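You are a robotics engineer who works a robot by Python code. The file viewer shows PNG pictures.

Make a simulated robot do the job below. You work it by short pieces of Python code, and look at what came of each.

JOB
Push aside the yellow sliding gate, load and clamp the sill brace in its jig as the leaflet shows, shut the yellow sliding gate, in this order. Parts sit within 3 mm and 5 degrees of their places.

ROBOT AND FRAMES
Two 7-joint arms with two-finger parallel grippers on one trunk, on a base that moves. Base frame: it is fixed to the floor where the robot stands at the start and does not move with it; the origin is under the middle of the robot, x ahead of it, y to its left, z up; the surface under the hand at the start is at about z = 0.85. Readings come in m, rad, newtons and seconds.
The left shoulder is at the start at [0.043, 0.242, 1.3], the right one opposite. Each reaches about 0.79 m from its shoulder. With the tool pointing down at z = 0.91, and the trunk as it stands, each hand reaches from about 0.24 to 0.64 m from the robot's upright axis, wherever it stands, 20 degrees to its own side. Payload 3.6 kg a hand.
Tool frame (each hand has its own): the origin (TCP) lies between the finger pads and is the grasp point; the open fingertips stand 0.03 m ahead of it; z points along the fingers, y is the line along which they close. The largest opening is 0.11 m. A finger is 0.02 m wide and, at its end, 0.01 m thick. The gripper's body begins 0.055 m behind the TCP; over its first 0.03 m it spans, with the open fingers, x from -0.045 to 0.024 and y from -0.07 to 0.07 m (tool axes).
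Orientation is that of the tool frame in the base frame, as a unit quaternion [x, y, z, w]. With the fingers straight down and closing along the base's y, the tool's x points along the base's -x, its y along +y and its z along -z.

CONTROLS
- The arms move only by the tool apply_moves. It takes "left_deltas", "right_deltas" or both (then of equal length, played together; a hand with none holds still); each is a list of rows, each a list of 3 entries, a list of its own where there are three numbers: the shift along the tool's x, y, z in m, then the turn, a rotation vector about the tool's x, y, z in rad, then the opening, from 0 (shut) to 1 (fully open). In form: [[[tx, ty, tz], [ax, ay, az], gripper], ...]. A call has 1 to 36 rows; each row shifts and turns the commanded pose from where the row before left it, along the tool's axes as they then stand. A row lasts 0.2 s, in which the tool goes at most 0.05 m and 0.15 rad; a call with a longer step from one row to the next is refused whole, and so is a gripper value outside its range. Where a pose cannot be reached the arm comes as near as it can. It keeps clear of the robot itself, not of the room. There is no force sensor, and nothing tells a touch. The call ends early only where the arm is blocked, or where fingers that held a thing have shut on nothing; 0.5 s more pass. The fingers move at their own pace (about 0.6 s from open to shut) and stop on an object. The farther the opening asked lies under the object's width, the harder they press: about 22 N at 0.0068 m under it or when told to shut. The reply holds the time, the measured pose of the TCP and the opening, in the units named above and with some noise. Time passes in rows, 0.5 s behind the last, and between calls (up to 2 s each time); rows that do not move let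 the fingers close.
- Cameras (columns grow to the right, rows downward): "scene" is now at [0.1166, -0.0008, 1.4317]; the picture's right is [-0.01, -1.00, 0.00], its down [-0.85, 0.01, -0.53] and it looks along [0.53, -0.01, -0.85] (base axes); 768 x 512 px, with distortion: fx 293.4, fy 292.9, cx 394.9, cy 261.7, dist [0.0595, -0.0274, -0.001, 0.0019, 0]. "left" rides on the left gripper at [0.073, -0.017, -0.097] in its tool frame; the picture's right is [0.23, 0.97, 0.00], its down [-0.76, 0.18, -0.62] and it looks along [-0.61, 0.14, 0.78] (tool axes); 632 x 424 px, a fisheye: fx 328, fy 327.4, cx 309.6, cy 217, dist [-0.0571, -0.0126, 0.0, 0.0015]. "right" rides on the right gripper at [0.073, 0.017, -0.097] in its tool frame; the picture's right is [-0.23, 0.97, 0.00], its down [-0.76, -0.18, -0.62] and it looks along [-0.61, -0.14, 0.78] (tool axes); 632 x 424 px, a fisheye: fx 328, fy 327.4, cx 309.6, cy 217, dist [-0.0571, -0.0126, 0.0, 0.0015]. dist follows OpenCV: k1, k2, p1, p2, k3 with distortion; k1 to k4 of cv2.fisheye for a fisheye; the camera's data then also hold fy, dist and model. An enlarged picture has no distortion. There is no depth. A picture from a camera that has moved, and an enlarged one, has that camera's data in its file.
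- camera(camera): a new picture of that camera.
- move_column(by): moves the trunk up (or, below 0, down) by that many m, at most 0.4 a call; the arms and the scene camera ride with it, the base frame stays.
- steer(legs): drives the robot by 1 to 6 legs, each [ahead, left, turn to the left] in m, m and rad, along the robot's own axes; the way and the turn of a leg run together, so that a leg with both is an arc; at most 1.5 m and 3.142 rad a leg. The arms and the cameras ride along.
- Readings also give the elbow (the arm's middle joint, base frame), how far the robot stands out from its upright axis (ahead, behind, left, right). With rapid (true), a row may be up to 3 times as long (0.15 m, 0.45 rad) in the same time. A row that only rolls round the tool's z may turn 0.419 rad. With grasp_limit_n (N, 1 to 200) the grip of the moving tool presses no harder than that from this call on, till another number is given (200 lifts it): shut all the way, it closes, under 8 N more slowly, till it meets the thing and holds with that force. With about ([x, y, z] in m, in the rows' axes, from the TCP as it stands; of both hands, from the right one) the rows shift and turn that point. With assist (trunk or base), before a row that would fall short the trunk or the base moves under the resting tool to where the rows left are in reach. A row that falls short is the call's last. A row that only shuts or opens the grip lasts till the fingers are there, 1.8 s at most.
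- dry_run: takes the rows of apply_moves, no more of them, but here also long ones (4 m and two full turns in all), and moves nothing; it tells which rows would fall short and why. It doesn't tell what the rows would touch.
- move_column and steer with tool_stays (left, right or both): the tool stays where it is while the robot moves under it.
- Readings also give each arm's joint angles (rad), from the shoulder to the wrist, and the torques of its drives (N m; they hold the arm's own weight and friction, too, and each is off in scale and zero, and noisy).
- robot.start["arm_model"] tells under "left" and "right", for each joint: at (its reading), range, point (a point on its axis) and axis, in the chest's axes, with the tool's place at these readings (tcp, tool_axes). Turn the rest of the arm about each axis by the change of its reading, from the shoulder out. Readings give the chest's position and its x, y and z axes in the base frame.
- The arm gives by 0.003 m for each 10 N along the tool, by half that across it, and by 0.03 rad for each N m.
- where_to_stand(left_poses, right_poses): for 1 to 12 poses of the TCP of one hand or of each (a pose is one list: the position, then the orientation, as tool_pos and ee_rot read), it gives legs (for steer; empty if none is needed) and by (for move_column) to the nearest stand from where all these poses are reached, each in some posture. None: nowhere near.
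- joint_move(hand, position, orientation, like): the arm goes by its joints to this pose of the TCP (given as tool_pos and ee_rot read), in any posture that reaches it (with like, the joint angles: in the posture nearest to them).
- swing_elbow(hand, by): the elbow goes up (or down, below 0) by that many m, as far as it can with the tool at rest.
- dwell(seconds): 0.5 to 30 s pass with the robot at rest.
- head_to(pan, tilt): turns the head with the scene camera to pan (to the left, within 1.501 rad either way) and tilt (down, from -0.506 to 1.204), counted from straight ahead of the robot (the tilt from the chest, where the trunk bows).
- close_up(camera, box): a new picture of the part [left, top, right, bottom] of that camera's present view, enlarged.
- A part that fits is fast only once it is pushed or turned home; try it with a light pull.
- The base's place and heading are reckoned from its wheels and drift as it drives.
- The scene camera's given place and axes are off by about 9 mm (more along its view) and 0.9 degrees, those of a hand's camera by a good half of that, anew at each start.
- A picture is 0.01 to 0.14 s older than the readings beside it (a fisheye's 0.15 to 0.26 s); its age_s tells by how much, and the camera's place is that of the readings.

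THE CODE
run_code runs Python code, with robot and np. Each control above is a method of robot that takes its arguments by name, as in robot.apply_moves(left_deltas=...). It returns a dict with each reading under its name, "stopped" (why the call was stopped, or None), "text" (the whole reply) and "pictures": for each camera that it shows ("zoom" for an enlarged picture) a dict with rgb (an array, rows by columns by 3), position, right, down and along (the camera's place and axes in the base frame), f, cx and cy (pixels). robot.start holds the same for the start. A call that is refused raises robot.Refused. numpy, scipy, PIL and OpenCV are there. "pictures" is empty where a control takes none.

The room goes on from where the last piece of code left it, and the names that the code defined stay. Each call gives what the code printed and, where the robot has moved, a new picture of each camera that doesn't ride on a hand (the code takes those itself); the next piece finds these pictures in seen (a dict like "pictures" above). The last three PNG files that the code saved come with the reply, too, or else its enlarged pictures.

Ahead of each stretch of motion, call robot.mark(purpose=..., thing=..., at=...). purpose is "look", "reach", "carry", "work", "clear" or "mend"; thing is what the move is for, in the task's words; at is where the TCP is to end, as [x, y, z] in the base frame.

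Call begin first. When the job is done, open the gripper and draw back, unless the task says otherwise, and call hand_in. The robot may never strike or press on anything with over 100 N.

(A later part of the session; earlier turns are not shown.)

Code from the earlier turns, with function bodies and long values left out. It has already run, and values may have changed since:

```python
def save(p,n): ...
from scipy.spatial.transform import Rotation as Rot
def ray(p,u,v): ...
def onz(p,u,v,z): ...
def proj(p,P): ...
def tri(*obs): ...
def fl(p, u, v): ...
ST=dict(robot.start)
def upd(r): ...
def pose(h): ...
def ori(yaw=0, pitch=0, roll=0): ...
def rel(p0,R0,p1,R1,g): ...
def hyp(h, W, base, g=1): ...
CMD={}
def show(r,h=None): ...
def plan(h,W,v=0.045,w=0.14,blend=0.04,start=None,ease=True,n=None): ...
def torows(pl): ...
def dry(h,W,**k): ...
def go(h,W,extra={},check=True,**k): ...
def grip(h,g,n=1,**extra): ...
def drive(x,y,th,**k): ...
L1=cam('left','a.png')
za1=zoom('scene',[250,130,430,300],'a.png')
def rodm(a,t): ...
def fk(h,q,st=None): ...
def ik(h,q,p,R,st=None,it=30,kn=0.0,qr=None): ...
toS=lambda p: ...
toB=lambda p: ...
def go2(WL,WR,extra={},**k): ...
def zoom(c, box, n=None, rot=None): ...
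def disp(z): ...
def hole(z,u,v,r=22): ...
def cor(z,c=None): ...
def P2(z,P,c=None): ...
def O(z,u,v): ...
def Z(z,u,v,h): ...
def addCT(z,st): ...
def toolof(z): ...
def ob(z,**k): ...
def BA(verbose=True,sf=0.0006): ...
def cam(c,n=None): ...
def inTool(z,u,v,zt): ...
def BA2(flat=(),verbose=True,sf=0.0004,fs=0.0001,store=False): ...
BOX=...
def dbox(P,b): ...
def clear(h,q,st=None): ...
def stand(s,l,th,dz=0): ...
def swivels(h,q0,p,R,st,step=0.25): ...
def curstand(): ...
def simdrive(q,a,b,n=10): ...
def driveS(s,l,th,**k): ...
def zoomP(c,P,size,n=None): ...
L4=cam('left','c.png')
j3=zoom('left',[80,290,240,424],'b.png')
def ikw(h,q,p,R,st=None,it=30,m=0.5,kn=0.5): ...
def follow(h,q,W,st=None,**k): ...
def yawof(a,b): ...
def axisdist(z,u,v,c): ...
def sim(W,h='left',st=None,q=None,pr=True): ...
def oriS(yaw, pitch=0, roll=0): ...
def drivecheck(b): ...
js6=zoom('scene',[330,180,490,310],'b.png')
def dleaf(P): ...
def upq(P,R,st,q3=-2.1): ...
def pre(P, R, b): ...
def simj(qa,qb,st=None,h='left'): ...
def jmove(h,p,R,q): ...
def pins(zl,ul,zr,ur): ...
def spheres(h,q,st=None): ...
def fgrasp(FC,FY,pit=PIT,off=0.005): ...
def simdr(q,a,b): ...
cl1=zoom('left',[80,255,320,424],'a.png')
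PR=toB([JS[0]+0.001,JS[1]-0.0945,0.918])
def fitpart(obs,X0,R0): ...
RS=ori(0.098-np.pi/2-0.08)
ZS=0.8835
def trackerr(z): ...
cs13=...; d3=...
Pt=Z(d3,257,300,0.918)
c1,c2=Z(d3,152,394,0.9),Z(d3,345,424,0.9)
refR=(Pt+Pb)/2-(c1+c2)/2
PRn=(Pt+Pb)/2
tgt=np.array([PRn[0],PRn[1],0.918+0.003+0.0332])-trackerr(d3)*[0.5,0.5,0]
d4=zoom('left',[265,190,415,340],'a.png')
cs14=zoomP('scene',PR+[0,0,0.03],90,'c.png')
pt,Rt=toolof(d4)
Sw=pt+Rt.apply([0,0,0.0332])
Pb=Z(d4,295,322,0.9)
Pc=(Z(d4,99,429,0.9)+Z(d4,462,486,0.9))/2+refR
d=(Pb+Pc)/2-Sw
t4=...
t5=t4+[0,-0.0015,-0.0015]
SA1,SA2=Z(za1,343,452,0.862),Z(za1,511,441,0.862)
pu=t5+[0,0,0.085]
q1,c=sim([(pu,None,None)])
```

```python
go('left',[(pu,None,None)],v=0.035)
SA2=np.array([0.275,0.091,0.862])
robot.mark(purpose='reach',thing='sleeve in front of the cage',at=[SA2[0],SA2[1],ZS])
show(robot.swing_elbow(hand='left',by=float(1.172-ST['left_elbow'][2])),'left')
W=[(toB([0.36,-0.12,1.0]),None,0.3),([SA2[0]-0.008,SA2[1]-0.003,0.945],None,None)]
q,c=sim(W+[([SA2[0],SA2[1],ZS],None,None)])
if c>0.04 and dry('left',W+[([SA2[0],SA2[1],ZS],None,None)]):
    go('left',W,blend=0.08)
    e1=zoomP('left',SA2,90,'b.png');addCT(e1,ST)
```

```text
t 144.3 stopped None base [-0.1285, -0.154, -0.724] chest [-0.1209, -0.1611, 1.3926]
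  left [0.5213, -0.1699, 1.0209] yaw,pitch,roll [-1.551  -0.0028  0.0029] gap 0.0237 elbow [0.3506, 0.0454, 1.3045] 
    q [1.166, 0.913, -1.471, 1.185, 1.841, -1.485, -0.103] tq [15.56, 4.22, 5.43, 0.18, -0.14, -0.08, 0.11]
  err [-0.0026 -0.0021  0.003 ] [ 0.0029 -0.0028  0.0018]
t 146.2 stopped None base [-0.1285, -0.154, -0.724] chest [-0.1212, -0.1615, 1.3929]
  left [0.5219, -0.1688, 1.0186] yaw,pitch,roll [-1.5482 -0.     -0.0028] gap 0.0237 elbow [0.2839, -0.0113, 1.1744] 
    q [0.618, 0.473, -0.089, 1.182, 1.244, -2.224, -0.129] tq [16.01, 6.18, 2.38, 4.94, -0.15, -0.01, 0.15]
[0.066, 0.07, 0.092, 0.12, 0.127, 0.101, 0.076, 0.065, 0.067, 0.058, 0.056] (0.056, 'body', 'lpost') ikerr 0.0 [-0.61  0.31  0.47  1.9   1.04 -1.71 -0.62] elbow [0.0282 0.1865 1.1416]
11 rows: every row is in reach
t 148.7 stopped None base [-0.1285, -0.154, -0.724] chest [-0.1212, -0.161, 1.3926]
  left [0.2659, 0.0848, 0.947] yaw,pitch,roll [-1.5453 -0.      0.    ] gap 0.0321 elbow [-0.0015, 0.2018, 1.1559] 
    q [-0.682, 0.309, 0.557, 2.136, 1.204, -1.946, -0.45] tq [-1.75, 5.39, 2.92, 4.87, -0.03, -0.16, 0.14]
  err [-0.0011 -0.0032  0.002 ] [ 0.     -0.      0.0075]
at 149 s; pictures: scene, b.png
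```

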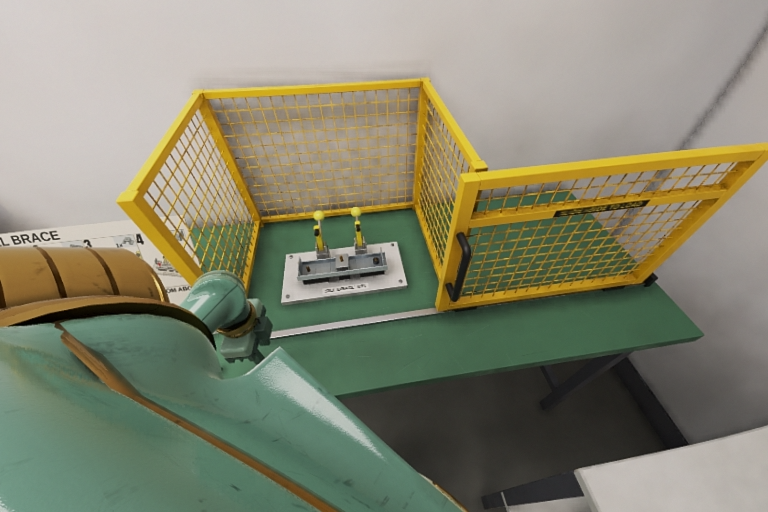

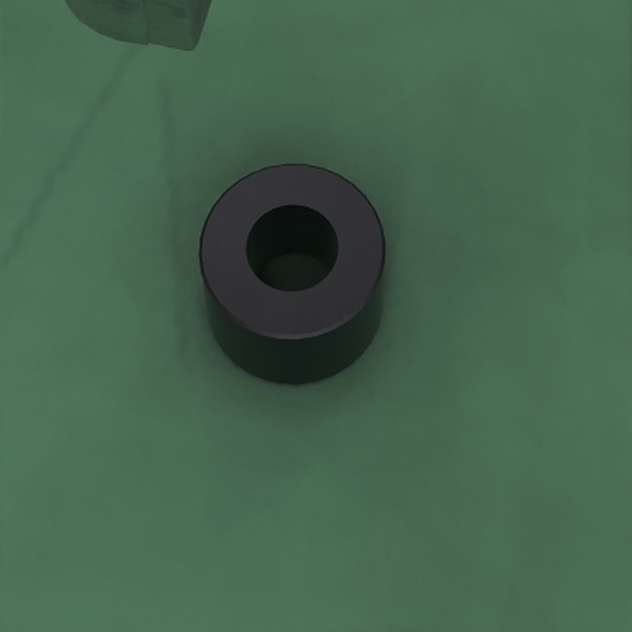

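```python
S_=Z(e1,292.5,248,0.862);print(S_,np.linalg.norm(Z(e1,199,248,0.862)-Z(e1,385,248,0.862)),trackerr(e1))
s2=np.array([S_[0],S_[1],ZS])-trackerr(e1)*[0.4,0.4,0.3]
go('left',[(s2+[0,0,0.028],RS,None),(s2,RS,None)],v=0.022,blend=0.012)
grip('left',0)
e2=zoom('left',[280,190,400,310],'a.png');addCT(e2,ST);zt2=(CMD['left'][0]+trackerr(e2))[2]-0.862;print(zt2)
RSL=ori(0.098-np.pi/2+0.08);PL=np.array([0.505,0.0205,0.918])
if abs(ST['left_finger_gap']-0.0172)<0.002:
    robot.mark(purpose='carry',thing='sleeve (left pin)',at=list(PL+[0,0,0.016]))
    W=[(s2+[0,-0.01,0.05],RS,None),(toB([0.33,-0.05,0.99]),None,None),(PL+[-0.015,0.0,0.1],RSL,None)]
    q,c=sim(W)
    if c>0.025:
        go('left',W,blend=0.05)
        e3=zoom('left',[240,180,440,380],'b.png');addCT(e3,ST);cs15=zoomP('scene',PL+[0,0,0.03],110,'c.png');print(clear('left',ST['left_joint angles']))
```

```text
[0.2793 0.0864 0.862 ] 0.017731392620792465 [-0.0012 -0.0028  0.0015]
t 149.8 stopped None base [-0.1285, -0.154, -0.724] chest [-0.1212, -0.1611, 1.3927]
  left [0.2776, 0.0855, 0.8832] yaw,pitch,roll [-1.5453 -0.0014 -0.0014] gap 0.0321 elbow [0.0124, 0.18, 1.1359] 
    q [-0.586, 0.29, 0.483, 1.895, 1.031, -1.737, -0.627] tq [-1.37, 4.94, 3.2, 5.0, -0.18, -0.05, 0.08]
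  err [-0.0022 -0.002   0.0002] [0.0014 0.0014 0.0075]
t 151.2 stopped None base [-0.1285, -0.154, -0.724] chest [-0.1211, -0.1609, 1.3927]
  left [0.2784, 0.0855, 0.8848] yaw,pitch,roll [-1.5453 -0.0014 -0.0014] gap 0.0171 elbow [0.0124, 0.18, 1.1359] 
    q [-0.588, 0.29, 0.483, 1.901, 1.033, -1.738, -0.621] tq [-1.18, 5.88, 3.13, 4.71, -0.03, -0.15, 0.11]
0.021807628759620834
[0.065, 0.061, 0.064, 0.08, 0.085, 0.079, 0.074, 0.061, 0.057] (0.057, 'fore', 'lpost') ikerr 0.0 [ 0.12  0.65  0.35  1.53  1.45 -2.33 -0.12] elbow [0.2332 0.0993 1.1544]
t 153.5 stopped None base [-0.1285, -0.154, -0.724] chest [-0.1212, -0.161, 1.3924]
  left [0.4885, 0.0178, 1.0219] yaw,pitch,roll [-1.3895  0.0026 -0.0031] gap 0.0171 elbow [0.2242, 0.1235, 1.1576] 
    q [0.11, 0.672, 0.342, 1.548, 1.489, -2.339, -0.084] tq [8.32, 10.51, 3.88, 4.75, -0.16, -0.01, 0.05]
  err [-0.0015 -0.0027  0.0039] [-0.0031  0.0026  0.0033]
(0.054, 'fore', 'lpost')
at 153 s; pictures: scene, a.png, b.png, c.png
```

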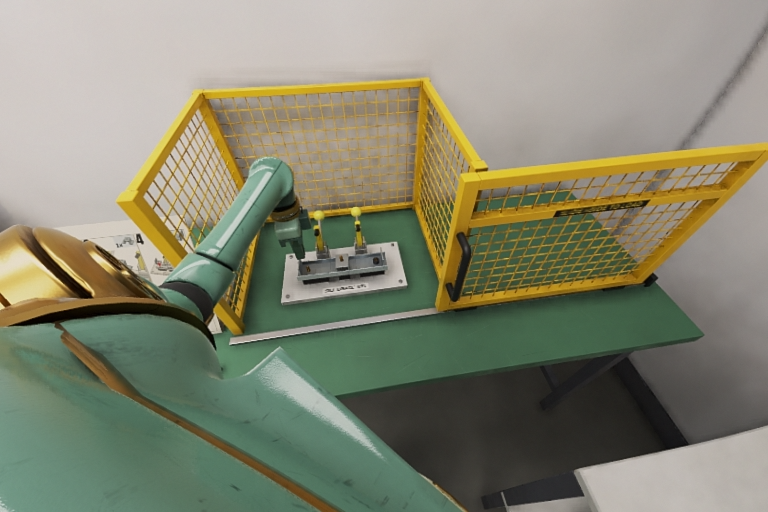

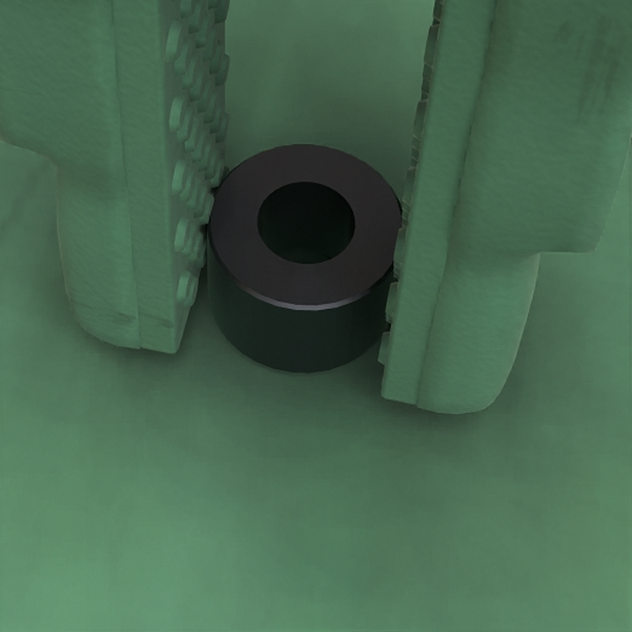

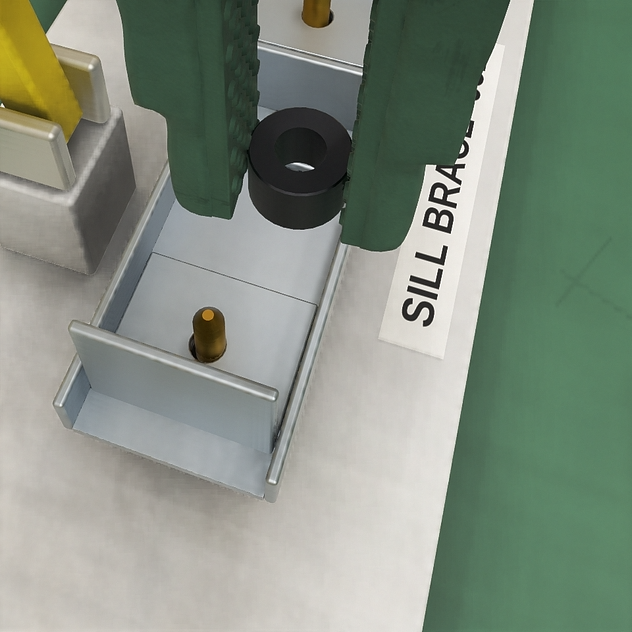

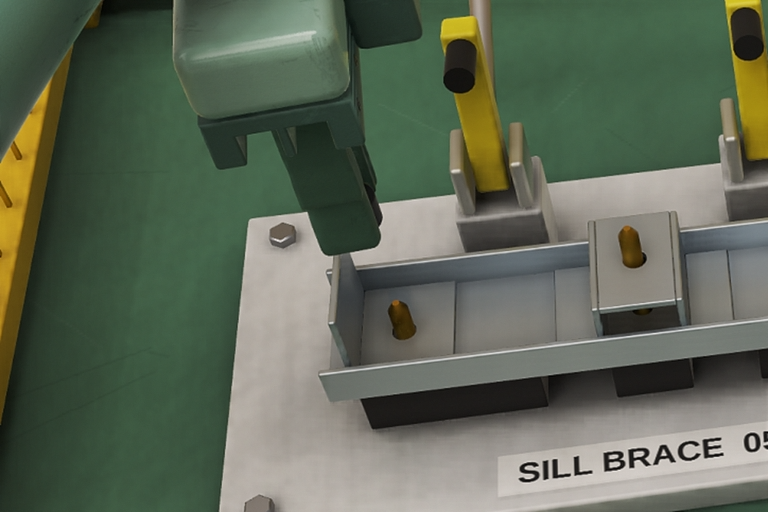

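```python
Pt=Z(e3,208,314.5,0.918);print(Pt,tri(O(e3,208,314.5),O(cs15,396,302)),Z(e3,210,347,0.9),trackerr(e3))
tgt=np.array([Pt[0],Pt[1],0.918+0.020+0.0332])-trackerr(e3)*[0.6,0.6,0.4]
W=[(tgt+[0,0,0.015],None,None),(tgt,None,None)];sim(W+[(tgt-[0,0,0.036],None,None)])
go('left',W,v=0.02,blend=0.01)
e4=zoom('left',[265,190,415,340],'a.png');addCT(e4,ST);cs16=zoomP('scene',PL+[0,0,0.03],90,'c.png');print(trackerr(e4))
```

```text
[0.5063 0.021  0.918 ] (array([0.506 , 0.0214, 0.9192]), [0.0, 0.0]) [0.506  0.0222 0.9   ] [-0.0024 -0.0023  0.0034]
[0.057, 0.032, 0.01, 0.01] (0.01, 'body', 'armL') ikerr 0.0 [ 0.2   0.6   0.27  1.2   1.14 -1.92 -0.47] elbow [0.237  0.0753 1.1485]
t 154.6 stopped None base [-0.1285, -0.154, -0.724] chest [-0.121, -0.161, 1.3924]
  left [0.5048, 0.0209, 0.9715] yaw,pitch,roll [-1.3923 -0.0028  0.0003] gap 0.0171 elbow [0.2281, 0.1096, 1.1521] 
    q [0.166, 0.639, 0.288, 1.344, 1.26, -2.079, -0.326] tq [9.11, 10.31, 3.34, 5.11, -0.1, -0.09, 0.14]
  err [-0.0029 -0.0014  0.0017] [0.0028 0.0003 0.0005]
[-0.0023 -0.0014  0.0011]
at 155 s; pictures: scene, a.png, c.png
```

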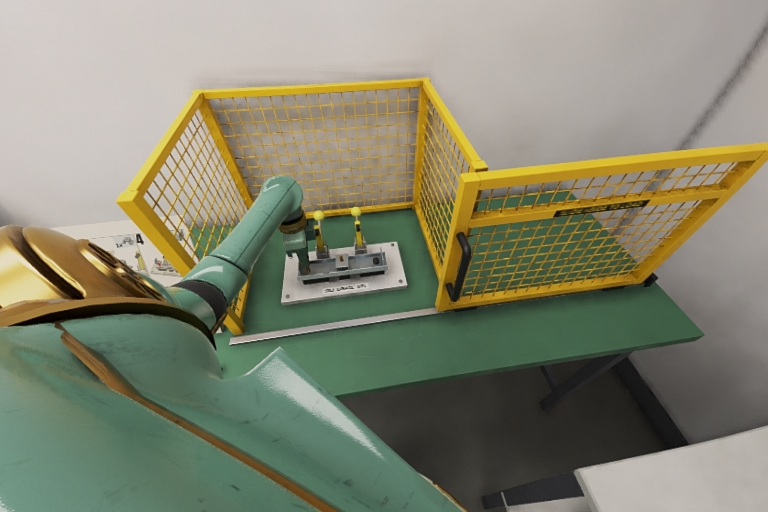

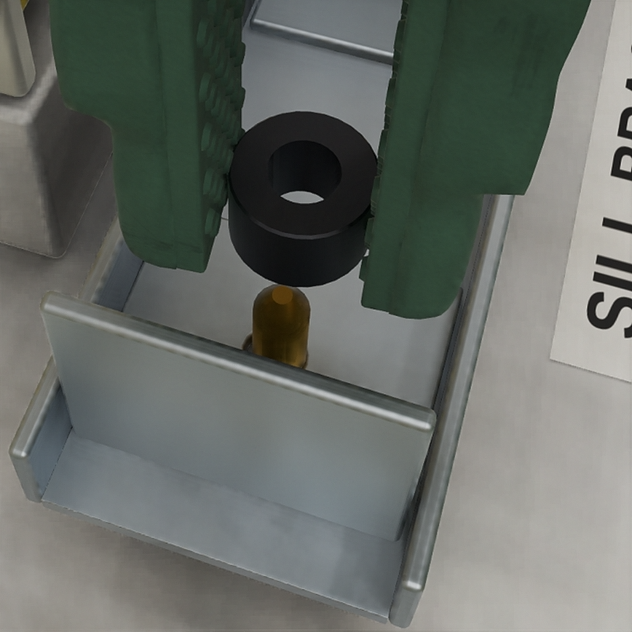

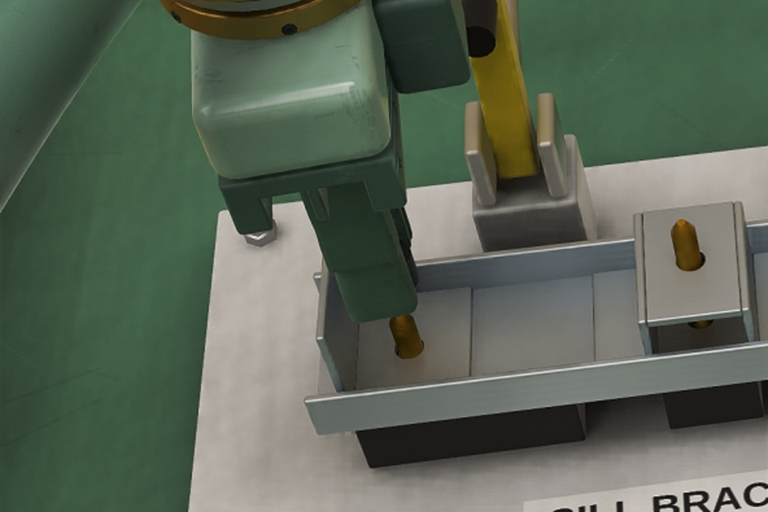

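```python
pt,Rt=toolof(e4);Sw=pt+Rt.apply([-0.0005,-0.0002,0.0335]);Pp=Z(e4,283,296,0.9182);d=Pp-Sw;print(Sw,Pp,d);d[2]=0
print('flange top',toS(Z(e4,240,355,0.936))-toS(Pp))
if np.linalg.norm(d)<0.004:
    t3=tgt+d+[0,0,-0.004];t4=t3.copy();t4[2]=0.9+0.0335+0.0015-trackerr(e4)[2]
    go('left',[(t3,None,None),(t4,None,None)],v=0.006,blend=0)
    e5=zoom('left',[265,190,415,340],'a.png');print(trackerr(e5))
```

```text
[0.5059 0.0205 0.937 ] [0.5076 0.0213 0.9182] [ 0.0017  0.0008 -0.0188]
flange top [0.     0.0178 0.0178]
t 156.6 stopped None base [-0.1285, -0.154, -0.724] chest [-0.1211, -0.1609, 1.3924]
  left [0.5071, 0.0215, 0.9355] yaw,pitch,roll [-1.391  -0.0015 -0.0013] gap 0.0171 elbow [0.2311, 0.0997, 1.1523] 
    q [0.183, 0.623, 0.248, 1.222, 1.162, -1.915, -0.443] tq [9.04, 10.24, 3.28, 4.75, -0.17, 0.0, 0.13]
  err [-0.0023 -0.0016  0.0016] [0.0013 0.0015 0.0018]
[-0.003  -0.0023  0.001 ]
at 157 s; pictures: scene, a.png
```

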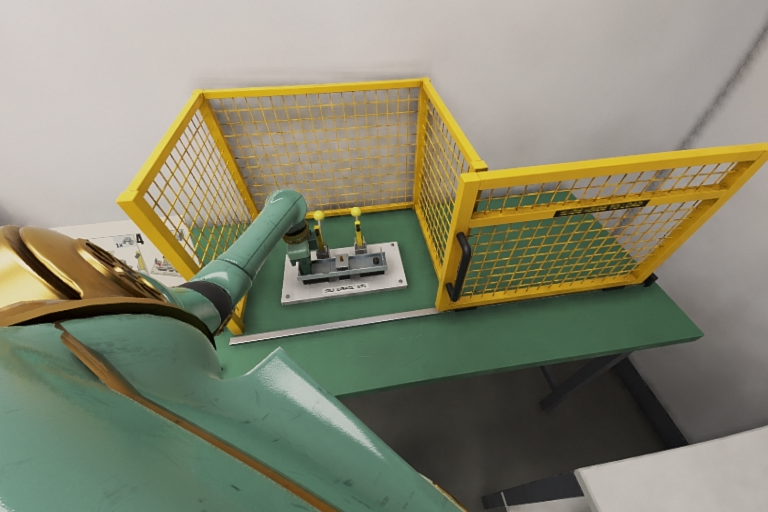

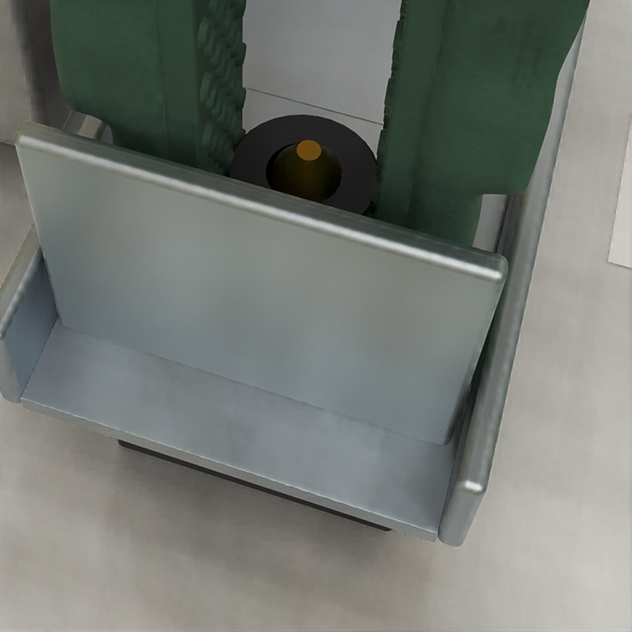

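```python
robot.mark(purpose='clear',thing='sleeve (left pin)',at=list(t4+[0,0,0.07]))
grip('left',0.215)
e6=zoom('left',[265,190,415,340],'a.png')
SA1=np.array([0.2612,0.208,0.862]);R1_=ori(-0.4)
W=[(t4+[0,0,0.075],None,None),(toB([0.28,-0.01,1.0]),ori(-1.0),0.3),(toB([0.22,0.1,0.97]),ori(-0.55),None),([SA1[0]-0.015,SA1[1]-0.003,0.945],R1_,None)]
q,c=sim(W+[([SA1[0],SA1[1],ZS],None,None)])
cs=[clear('left',a[0]) for a in follow('left',ST['left_joint angles'],W+[([SA1[0],SA1[1],ZS],None,None)])];print(cs)
if min(cs[2:])[0]>0.025 and dry('left',W+[([SA1[0],SA1[1],ZS],None,None)]):
    robot.mark(purpose='reach',thing='last sleeve',at=[SA1[0],SA1[1],ZS])
    go('left',W,blend=0.025)
    f1=zoomP('left',SA1,90,'b.png');addCT(f1,ST)
    js9=zoom('scene',[275,215,415,315],'c.png')
```

```text
t 157.4 stopped None base [-0.1285, -0.154, -0.724] chest [-0.1209, -0.161, 1.3924]
  left [0.5073, 0.0213, 0.9352] yaw,pitch,roll [-1.391  -0.0015 -0.0013] gap 0.024 elbow [0.2271, 0.0989, 1.1506] 
    q [0.183, 0.623, 0.246, 1.222, 1.161, -1.913, -0.443] tq [9.69, 10.1, 2.94, 4.45, -0.11, -0.04, 0.05]
[0.016, 0.048, 0.058, 0.064, 0.066, 0.086, 0.1, 0.087, 0.075, 0.068, 0.07, 0.06, 0.048, 0.036, 0.031] (0.016, 'body', 'armL') ikerr 0.0 [-0.58  0.15  0.9   1.75  1.09 -1.75  0.04] elbow [-0.0043  0.1648  1.1314]
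[(0.016, 'body', 'armL'), (0.048, 'body', 'armL'), (0.058, 'fore', 'lpost'), (0.064, 'cam', 'lpost'), (0.066, 'cam', 'lpost'), (0.086, 'cam', 'lpost'), (0.1, 'body', 'lpost'), (0.087, 'body', 'lpost'), (0.075, 'body', 'lpost'), (0.068, 'body', 'lpost'), (0.07, 'body', 'lwall'), (0.06, 'body', 'lpost'), (0.048, 'box', 'lpost'), (0.036, 'box', 'lpost'), (0.031, 'box', 'lwall')]
15 rows: every row is in reach
t 160.7 stopped None base [-0.1285, -0.154, -0.724] chest [-0.1208, -0.1624, 1.3924]
  left [0.2439, 0.2049, 0.9469] yaw,pitch,roll [-0.4007 -0.0043  0.0012] gap 0.0329 elbow [-0.0446, 0.1903, 1.1589] 
    q [-0.726, 0.155, 0.934, 1.988, 1.285, -1.923, 0.225] tq [-4.59, 4.82, 3.9, 4.49, -0.14, -0.03, 0.05]
  err [-0.0023 -0.0001  0.0019] [ 0.0028  0.0035 -0.0007]
at 161 s; pictures: scene, a.png, b.png, c.png
```

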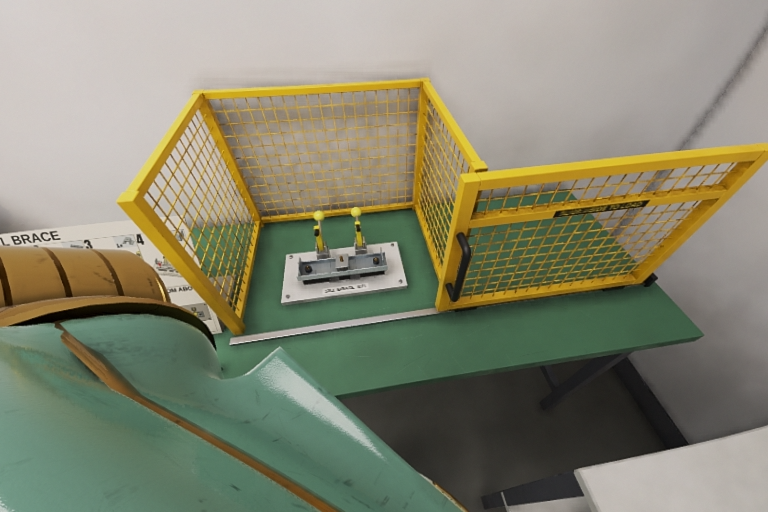

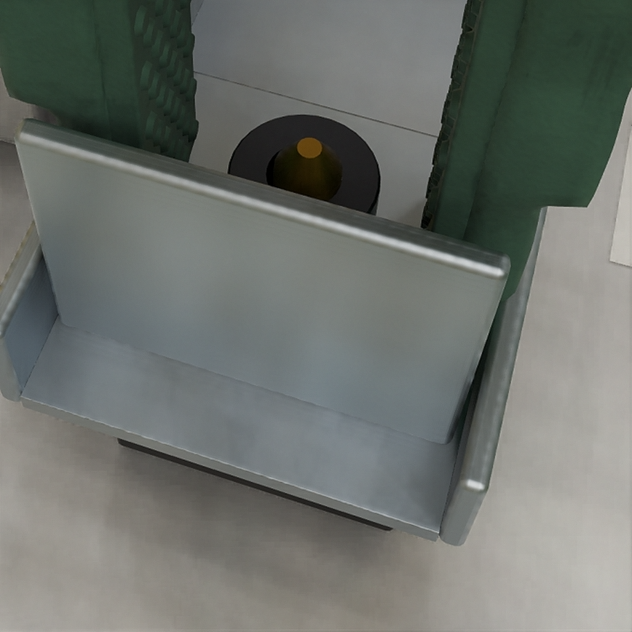

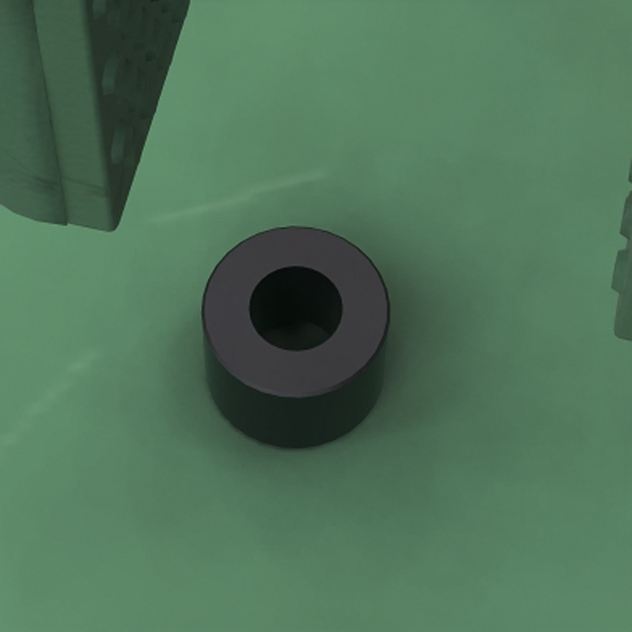

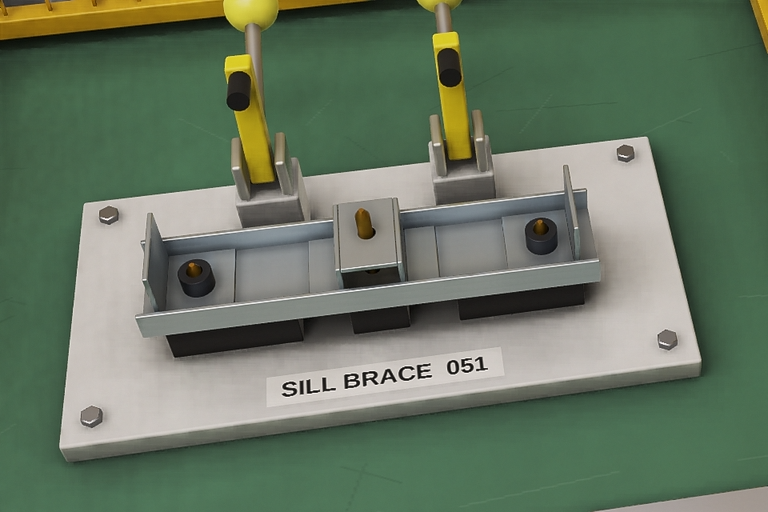

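```python
S_=Z(f1,296,308,0.862);print(S_,np.linalg.norm(Z(f1,202,310,0.862)-Z(f1,390,310,0.862)),trackerr(f1))
s1=np.array([S_[0],S_[1],ZS])-trackerr(f1)*[0.7,0.7,0.4]
go('left',[(s1+[0,0,0.028],None,None),(s1,None,None)],v=0.022,blend=0.012)
grip('left',0)
f2=zoom('left',[280,190,400,310],'a.png');addCT(f2,ST);zt2=(CMD['left'][0]+trackerr(f2))[2]-0.862;print(zt2)
RM=ori(0.098);PM=np.array([0.515,-0.0732,0.9465])
if abs(ST['left_finger_gap']-0.0172)<0.002:
    robot.mark(purpose='carry',thing='sleeve (middle pin)',at=list(PM+[0,0,0.015]))
    W=[(s1+toB([-0.035,-0.02,0.05]),None,None),(toB([0.235,0.06,0.97]),ori(-0.2),None),(toB([0.32,-0.07,1.0]),ori(0),None),(PM+[0.001,0.001,0.026+0.0335],RM,None)]
    q,c=sim(W)
    if c>0.025:
        go('left',W,blend=0.05)
        f3=zoom('left',[265,190,415,340],'b.png');addCT(f3,ST);cs17=zoomP('scene',PM+[0,0,0.02],90,'c.png');print(trackerr(f3))
```

```text
[0.2617 0.2103 0.862 ] 0.01774966331898206 [-0.0017  0.0005  0.0018]
t 162.0 stopped None base [-0.1285, -0.154, -0.724] chest [-0.1208, -0.1621, 1.3921]
  left [0.261, 0.2079, 0.8829] yaw,pitch,roll [-0.4007 -0.0047  0.0031] gap 0.0329 elbow [-0.0198, 0.1697, 1.1334] 
    q [-0.607, 0.169, 0.873, 1.747, 1.107, -1.735, 0.054] tq [-2.8, 5.54, 3.19, 4.68, -0.15, -0.02, 0.14]
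  err [-0.0019 -0.002   0.0001] [ 0.0047  0.0031 -0.0007]
t 163.2 stopped None base [-0.1285, -0.154, -0.724] chest [-0.1209, -0.1622, 1.3921]
  left [0.2615, 0.208, 0.8846] yaw,pitch,roll [-0.4007 -0.0063  0.0008] gap 0.0172 elbow [-0.0198, 0.1697, 1.1334] 
    q [-0.606, 0.169, 0.873, 1.749, 1.105, -1.735, 0.059] tq [-3.72, 6.3, 3.2, 4.56, -0.02, -0.04, 0.11]
0.022206101645971255
[0.044, 0.062, 0.069, 0.077, 0.081, 0.09, 0.112, 0.136, 0.131, 0.114, 0.088, 0.068, 0.059] (0.044, 'box', 'lpost') ikerr 0.0 [ 0.39  0.55  0.14  1.34  1.28 -2.26  1.39] elbow [0.2595 0.0258 1.1562]
t 166.3 stopped None base [-0.1285, -0.154, -0.724] chest [-0.121, -0.1627, 1.3905]
  left [0.5127, -0.0724, 1.0059] yaw,pitch,roll [0.104  0.0021 0.0019] gap 0.0172 elbow [0.2518, 0.0493, 1.1561] 
    q [0.38, 0.552, 0.141, 1.358, 1.288, -2.272, 1.417] tq [12.17, 8.3, 2.95, 5.24, -0.15, -0.01, 0.05]
  err [-0.0033 -0.0002 -0.0001] [ 0.0021 -0.0019  0.006 ]
[-0.0031 -0.0002  0.0002]
at 166 s; pictures: scene, a.png, b.png, c.png
```

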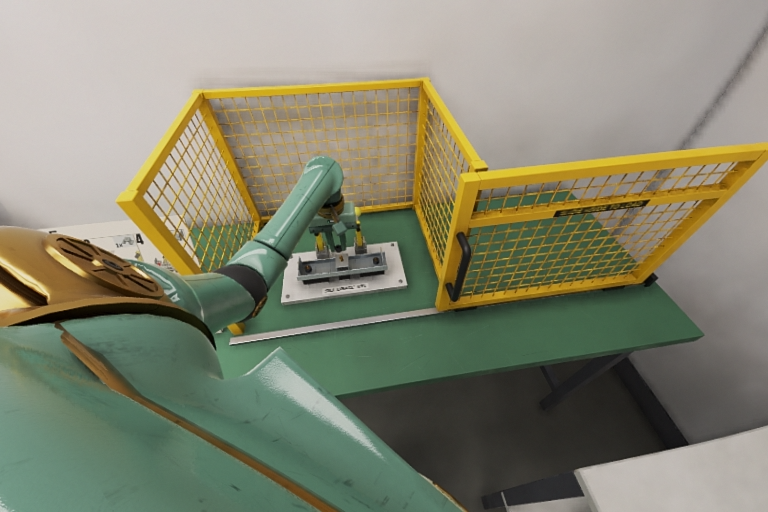

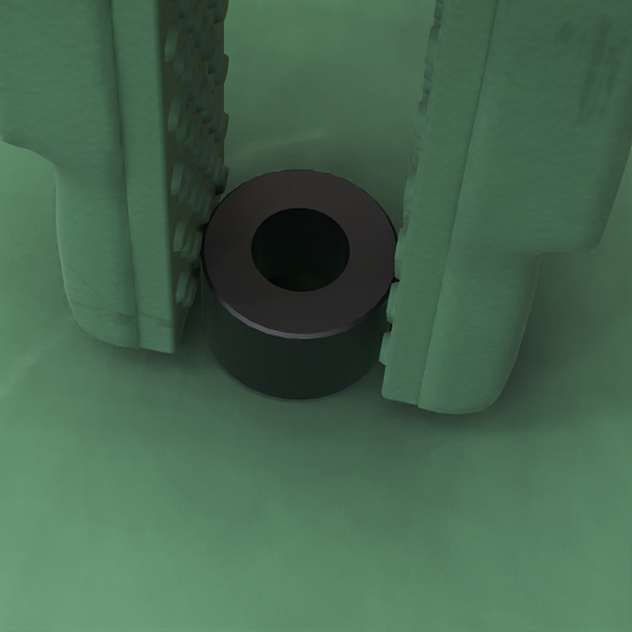

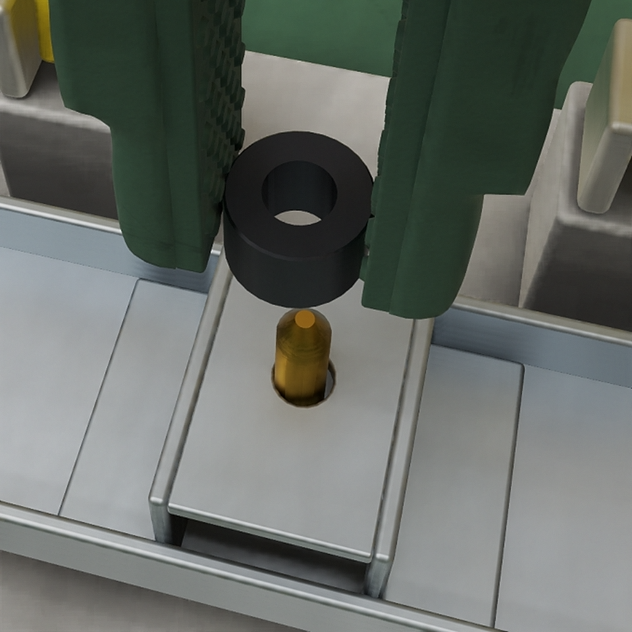

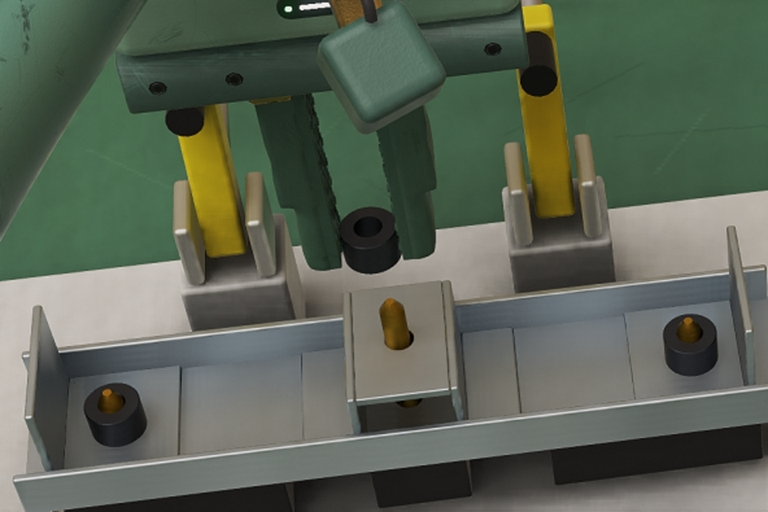

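```python
pt,Rt=toolof(f3);hS=inTool(f3,299.5,193,0.022);Sw=pt+Rt.apply(hS+[0,0,0.012]);Pp=Z(f3,305,318.5,0.9458);Pb=Z(f3,301,381,0.9268);d=(Pp+Pb)/2-Sw;print(hS,Sw,Pp,Pb,d);d[2]=0
print('scene offset',Z(cs17,392,301,0.9458)-Z(cs17,368,227,Sw[2]+0.012),'hat width',np.linalg.norm(Z(f3,149,499,0.9268)-Z(f3,391,561,0.9268)))
if np.linalg.norm(d)<0.007:
    tgt=CMD['left'][0];t3=tgt+d+[0,0,-0.012];t4=t3.copy();t4[2]=0.9268+0.034+0.0015-trackerr(f3)[2]
    go('left',[(t3,None,None),(t4,None,None)],v=0.006,blend=0)
    f4=zoom('left',[265,190,415,340],'a.png');print(trackerr(f4))
```

```text
[ 0.0023 -0.0002  0.022 ] [ 0.5109 -0.0729  0.9725] [ 0.5151 -0.0736  0.9458] [ 0.5143 -0.0739  0.9268] [ 0.0038 -0.0008 -0.0362]
scene offset [ 0.0041 -0.0018 -0.0387] hat width 0.03524921577668197
t 168.5 stopped None base [-0.1285, -0.154, -0.724] chest [-0.1213, -0.1627, 1.3905]
  left [0.5176, -0.0736, 0.9642] yaw,pitch,roll [ 0.102   0.002  -0.0001] gap 0.0169 elbow [0.2556, 0.0446, 1.153] 
    q [0.391, 0.539, 0.093, 1.211, 1.148, -2.042, 1.257] tq [11.85, 7.72, 2.43, 4.6, 0.0, -0.01, 0.14]
  err [-0.0022 -0.0006  0.0021] [ 0.0001 -0.002   0.004 ]
[-0.002  -0.0011  0.0014]
at 169 s; pictures: scene, a.png
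```

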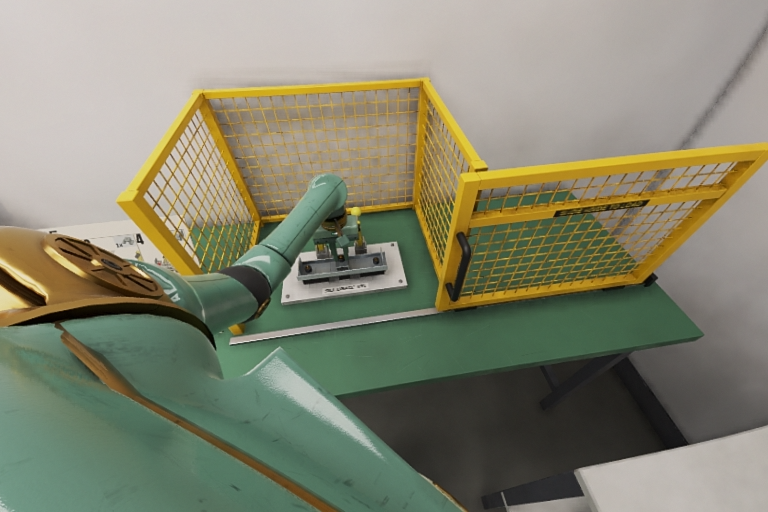

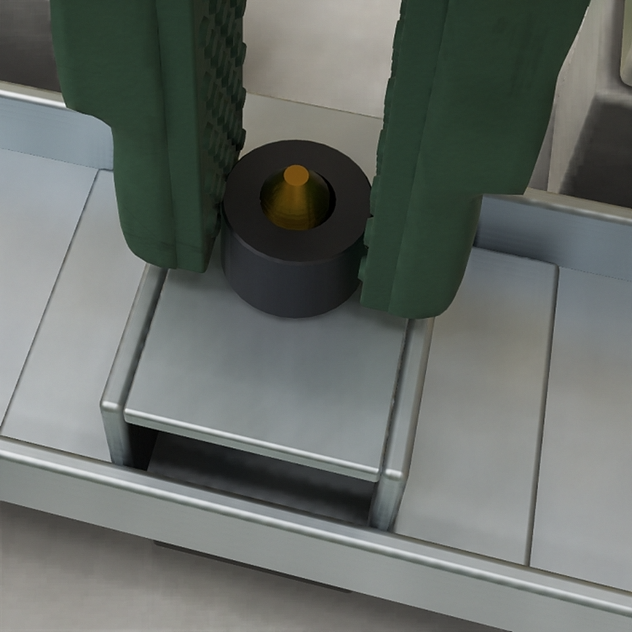

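```python
robot.mark(purpose='clear',thing='sleeve (middle pin)',at=list(t4+[0,0,0.09]))
go('left',[(t4-[0,0,0.001],None,0.26)])
f5=zoom('left',[265,190,415,340],'a.png')
Rj=Rot.from_euler('z',0.098)
o1=Z(cl1,111,427,0.9458);o2=Z(cl1,89,298,0.918);print(o1,o2,np.linalg.norm((o1-o2)[:2]),yawof(o2,o1))
def onl(z,u,v,l,O0):
    o,d=ray(*O(z,u,v));o=Rj.inv().apply(o-[O0[0],O0[1],0]);d=Rj.inv().apply(d);return (o+d*(l-o[1])/d[1])[[0,2]]
for n,uv,l in(('knobR',(578,208),-0.0565),('levR1',(553,237),-0.0565),('levR2',(430,373),-0.0565),('knobL',(455,116),0.0565),('levL1',(433,134),0.0565),('levL2',(308,220),0.0565),
 ('cheekR top front',(378,462),-0.071),('cheekR top back',(441,401),-0.071),('cheekR bot front',(382,505),-0.071),('cheekR bot back',(444,442),-0.071),
 ('armR bot front',(372,452),-0.0635),('armR top front',(404,293),-0.0635),('armR top back',(436,275),-0.0635),('spindleR',(320,345),-0.0565),('spindleL',(210,165),0.0565)):
    print(n,onl(cl1,*uv,l,o1))
O2=np.array([0.5148,-0.069])
print(onl(L4,95,135,-0.0565,O2),onl(L4,29,229,0.0565,O2),onl(L4,160,159,-0.0565,O2))
print('j3 cheek',[onl(j3,*uv,0.071,O2) for uv in((252,93),(322,118),(378,137))],'arm',onl(j3,367,99,0.0635,O2))
print(Rj.inv().apply(tri(O(L4,95,135),O(js6,473,78))[0]-[*O2,0]),Rj.inv().apply(tri(O(L4,29,229),O(js6,312,65))[0]-[*O2,0]))
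print('knob dia',60/cl1['f']*np.linalg.norm(cl1['position']-toB([0.671,-0.17,0.955])))
```

```text
t 169.2 stopped None base [-0.1285, -0.154, -0.724] chest [-0.1209, -0.1627, 1.3905]
  left [0.5174, -0.0754, 0.9619] yaw,pitch,roll [ 0.102 -0.     0.   ] gap 0.0289 elbow [0.2556, 0.0446, 1.153] 
    q [0.391, 0.539, 0.089, 1.206, 1.145, -2.035, 1.253] tq [12.55, 7.94, 2.74, 5.32, -0.04, -0.13, 0.12]
  err [-0.0024 -0.0024  0.0008] [0.    0.    0.004]
[ 0.5114 -0.0709  0.9458] [0.5014 0.0247 0.918 ] 0.09616179414225304 0.10412601854637342
knobR [0.1644 0.9575]
levR1 [0.1466 0.9516]
levR2 [0.0791 0.9331]
knobL [0.1643 0.957 ]
levL1 [0.1484 0.9512]
levL2 [0.0762 0.9349]
cheekR top front [0.0519 0.9385]
cheekR top back [0.0753 0.9382]
cheekR bot front [0.051  0.9121]
cheekR bot back [0.0755 0.9106]
armR bot front [0.0528 0.932 ]
armR top front [0.0689 0.9977]
armR top back [0.0803 0.9951]
spindleR [0.0459 0.9919]
spindleL [0.0456 0.9915]
[0.1607 0.9592] [0.1418 0.971 ] [0.082  0.9379]
j3 cheek [array([0.0528, 0.9592]), array([0.0409, 0.9475]), array([0.0287, 0.9398])] arm [0.0348 0.9446]
[ 0.1594 -0.0556  0.9604] [0.1554 0.0549 0.9636]
knob dia 0.03582206690400437
at 169 s; pictures: scene, a.png
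```

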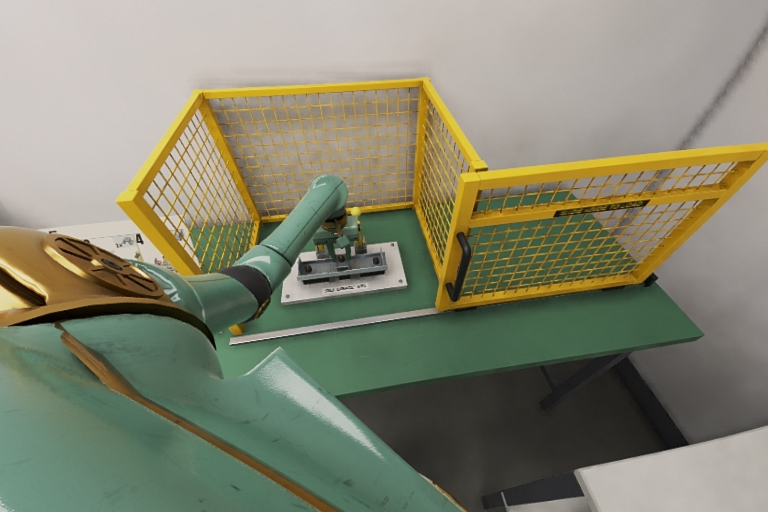

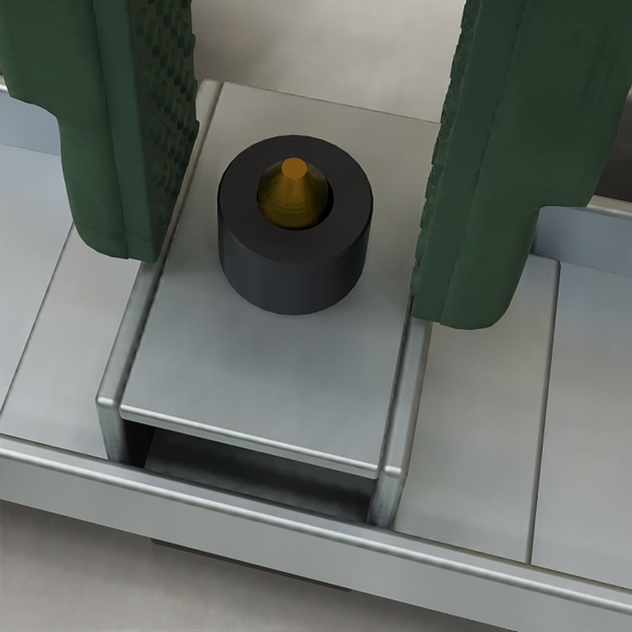

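```python
RK=ori(0.098,0.35);KO=0.012
def knob(O0,sg,a,piv=(0.063,0.930),r=0.1045):
    a=np.radians(a);return np.array([O0[0],O0[1],0])+Rj.apply([piv[0]+r*np.cos(a),sg*0.0565,piv[1]+r*np.sin(a)])
def ktcp(*a,**k): return knob(*a,**k)-KO*RK.apply([0,0,1])
O0=np.array([0.5147,-0.0737]);SK=(-0.08,-0.15,-0.724)
st=stand(*SK)
p,R=pre(ktcp(O0,-1,15)+[-0.02,0,0.115],RK,SK)
W0=[(t4+[0,0,0.09],None,None),(p,R,0.55)]
q,c=sim(W0);simdr(q,curstand(),SK)
q,c=sim([(ktcp(O0,-1,15),RK,None)],st=st,q=q)
BOX0=dict(BOX)
for k in('armR','leverR','knobR'): BOX.pop(k)
q,c=sim([(ktcp(O0,-1,a),RK,None) for a in range(30,121,15)],st=st,q=q)
q,c=sim([(ktcp(O0,-1,120)+[-0.01,0,0.06],RK,None),(ktcp(O0,1,15)+[-0.01,0,0.11],RK,None),(ktcp(O0,1,15),RK,None)],st=st,q=q)
for k in('armL','leverL','knobL'): BOX.pop(k)
q,c=sim([(ktcp(O0,1,a),RK,None) for a in range(30,121,15)],st=st,q=q)
BOX.update(BOX0)
```

```text
[0.038, 0.074, 0.102, 0.108, 0.11, 0.111] (0.038, 'body', 'armR') ikerr 0.0 [ 0.59  0.59 -0.01  1.32  0.98 -2.02  1.31] elbow [ 0.2929 -0.0016  1.1869]
drive (0.104, 'box', 'back')
[0.1, 0.068, 0.034, 0.017] (0.017, 'cam', 'armR') ikerr 0.0 [ 0.64  0.55 -0.16  0.88  0.75 -1.46  1.05] elbow [ 0.3545 -0.0293  1.188 ]
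[0.054, 0.069, 0.086, 0.087, 0.09, 0.092] (0.054, 'body', 'armL') ikerr 0.0 [ 0.19  0.47  0.02  1.83  0.98 -2.18  1.61] elbow [0.2709 0.0346 1.1212]
[0.098, 0.103, 0.082, 0.062, 0.047, 0.037, 0.034, 0.038, 0.035, 0.017] (0.017, 'cam', 'armL') ikerr 0.0 [ 0.36  0.67  0.1   1.08  0.86 -1.49  0.91] elbow [0.3335 0.0477 1.1716]
[0.043, 0.034, 0.034, 0.039, 0.052, 0.059] (0.034, 'upper', 'lpost') ikerr 0.0 [-0.12  0.57  0.32  1.97  1.08 -2.06  1.42] elbow [0.237  0.1193 1.1309]
at 169 s; pictures: none, as the robot has not moved
```

```python
SK=(-0.093,-0.155,-0.724);st=stand(*SK)
p,R=pre(ktcp(O0,1,15)+[-0.03,0,0.13],RK,SK)
W0=[(t4+[0,0,0.09],None,None),(p,R,0.55)]
q,c=sim(W0);c2=simdr(q,curstand(),SK)
if min(c,c2)>0.03:
    robot.mark(purpose='reach',thing='left clamp lever',at=list(ktcp(O0,1,15)))
    go('left',W0)
    c=drivecheck(SK);print(c)
    if c[0]>0.025:
        driveS(*SK)
        W=[(ktcp(O0,1,15)+[-0.005,0,0.055],RK,None)];q,c=sim(W)
        go('left',W,v=0.035)
        g1=zoom('left',[215,170,465,420],'a.png');addCT(g1,ST);cs18=zoomP('scene',knob(O0,1,15),140,'c.png')
```

```text
[0.038, 0.075, 0.095, 0.079, 0.061, 0.053] (0.038, 'body', 'armR') ikerr 0.0 [ 0.34  0.73  0.28  1.48  1.14 -2.07  1.19] elbow [0.2769 0.0767 1.1834]
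drive (0.039, 'upper', 'lpost')
t 170.8 stopped None base [-0.1285, -0.154, -0.724] chest [-0.1208, -0.1628, 1.3905]
  left [0.5864, 0.0052, 1.0985] yaw,pitch,roll [0.0996 0.3481 0.0008] gap 0.06 elbow [0.2681, 0.1026, 1.1845] 
    q [0.325, 0.738, 0.267, 1.494, 1.15, -2.07, 1.21] tq [10.44, 10.96, 3.71, 4.87, -0.31, 0.1, 0.13]
  err [-0.0022 -0.0016  0.0002] [0.0006 0.002  0.0016]
(0.037, 'upper', 'lpost')
t 172.5 stopped None base [-0.0758, -0.1638, -0.73] chest [-0.0717, -0.171, 1.3913]
  left [0.6351, -0.0044, 1.0988] yaw,pitch,roll [ 0.1013  0.3503 -0.0017] gap 0.06 elbow [0.3174, 0.0905, 1.1834] 
    q [0.325, 0.738, 0.267, 1.492, 1.148, -2.066, 1.21] tq [10.91, 10.86, 3.61, 4.8, -0.25, 0.04, 0.1]
  right [-0.1251, -0.6986, 1.2206] yaw,pitch,roll [-0.7171  0.3023 -0.0003] gap 0.0541 elbow [-0.4304, -0.5759, 1.484] 
    q [0.492, 1.923, -0.63, 2.295, -1.913, 1.176, -2.885] tq [4.49, 14.82, 7.2, -3.16, -0.33, -0.39, 0.13]
[0.039, 0.046, 0.051] (0.039, 'upper', 'lpost') ikerr 0.0 [ 0.38  0.71  0.16  1.19  0.94 -1.68  0.97] elbow [0.3286 0.0496 1.1831]
t 173.7 stopped None base [-0.0759, -0.1638, -0.73] chest [-0.0713, -0.1711, 1.3922]
  left [0.663, -0.0025, 1.0243] yaw,pitch,roll [0.1036 0.3481 0.0001] gap 0.06 elbow [0.321, 0.0791, 1.1879] 
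    q [0.382, 0.716, 0.161, 1.194, 0.949, -1.691, 0.981] tq [11.33, 11.45, 3.52, 5.11, -0.21, 0.14, 0.15]
  err [-0.0002 -0.0007  0.001 ] [-0.0001  0.0019  0.0056]
at 174 s; pictures: scene, a.png, c.png
```

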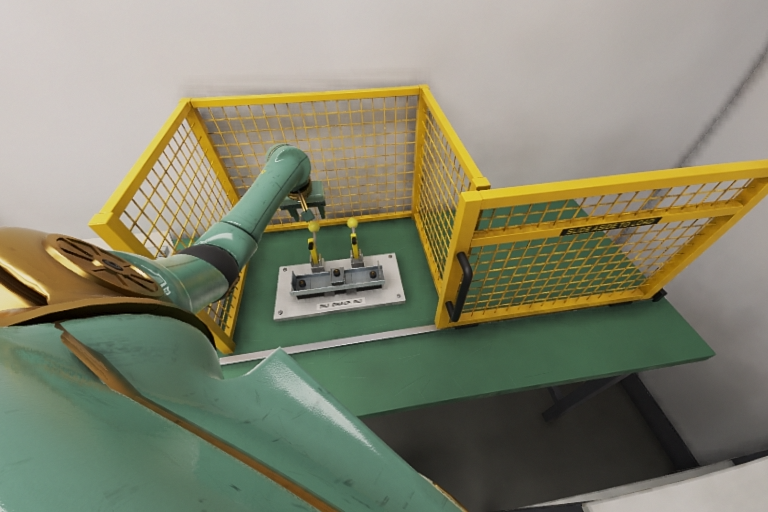

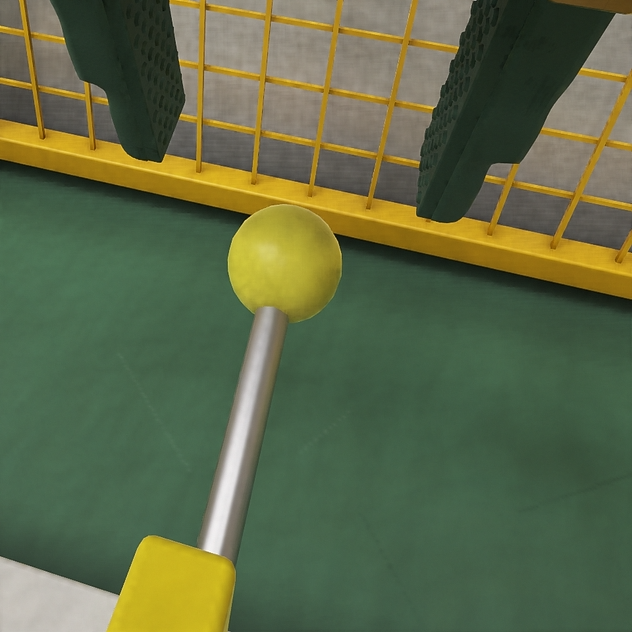

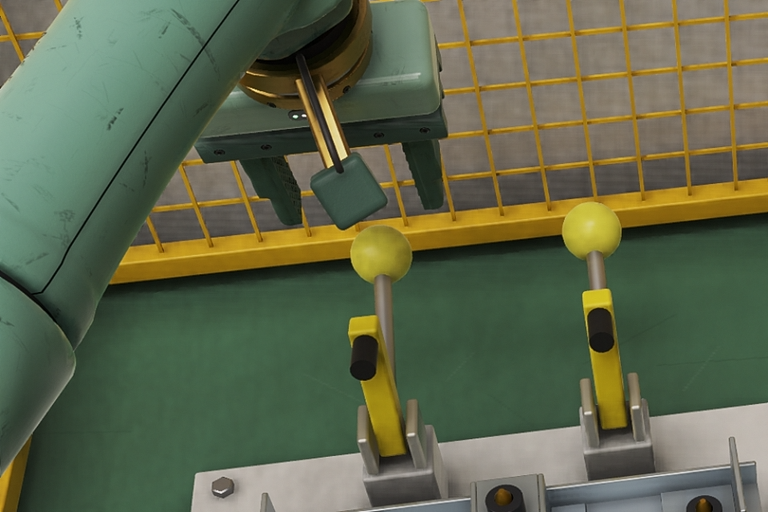

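```python
K=Z(g1,285,264,0.957);ang=np.arccos(ray(*O(g1,228,264))[1]@ray(*O(g1,342,264))[1]);print(K,knob(O0,1,15),2*np.sin(ang/2)*np.linalg.norm(K-cor(g1)['position']),Z(cs18,381,255,0.957),Z(cs18,592,231,0.957),Z(cs18,503,490,0.9458))
O0=O0+(K-knob(O0,1,15))[:2];print(O0)
go('left',[(ktcp(O0,1,15),RK,0.45)],v=0.025)
grip('left',0,grasp_limit_n=200)
g2_=zoom('left',[240,130,440,330],'a.png');print(trackerr(g2_))
```

```text
[ 0.6738 -0.0043  0.957 ] [ 0.6723 -0.0014  0.957 ] 0.03146481789595281 [ 0.673  -0.0014  0.957 ] [ 0.6841 -0.1131  0.957 ] [ 0.5149 -0.0735  0.9458]
[ 0.5162 -0.0766]
t 174.9 stopped None base [-0.0759, -0.1638, -0.73] chest [-0.0713, -0.1711, 1.3922]
  left [0.67, -0.0059, 0.9667] yaw,pitch,roll [0.0918 0.3442 0.0023] gap 0.0489 elbow [0.3276, 0.0633, 1.1798] 
    q [0.433, 0.679, 0.084, 0.972, 0.845, -1.442, 0.845] tq [11.8, 10.49, 3.12, 5.13, -0.19, 0.14, 0.15]
  err [ 0.0003 -0.0012 -0.0016] [ 0.0018  0.006  -0.0062]
t 175.9 stopped None base [-0.0759, -0.1638, -0.73] chest [-0.0716, -0.1708, 1.3922]
  left [0.6686, -0.0042, 0.9673] yaw,pitch,roll [0.0997 0.3524 0.0005] gap 0.0315 elbow [0.328, 0.0636, 1.1826] 
    q [0.428, 0.679, 0.086, 0.981, 0.838, -1.44, 0.855] tq [12.73, 9.67, 2.52, 4.98, 0.13, 0.32, 0.13]
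[-0.0004  0.0006 -0.0009]
at 176 s; pictures: scene, a.png
```

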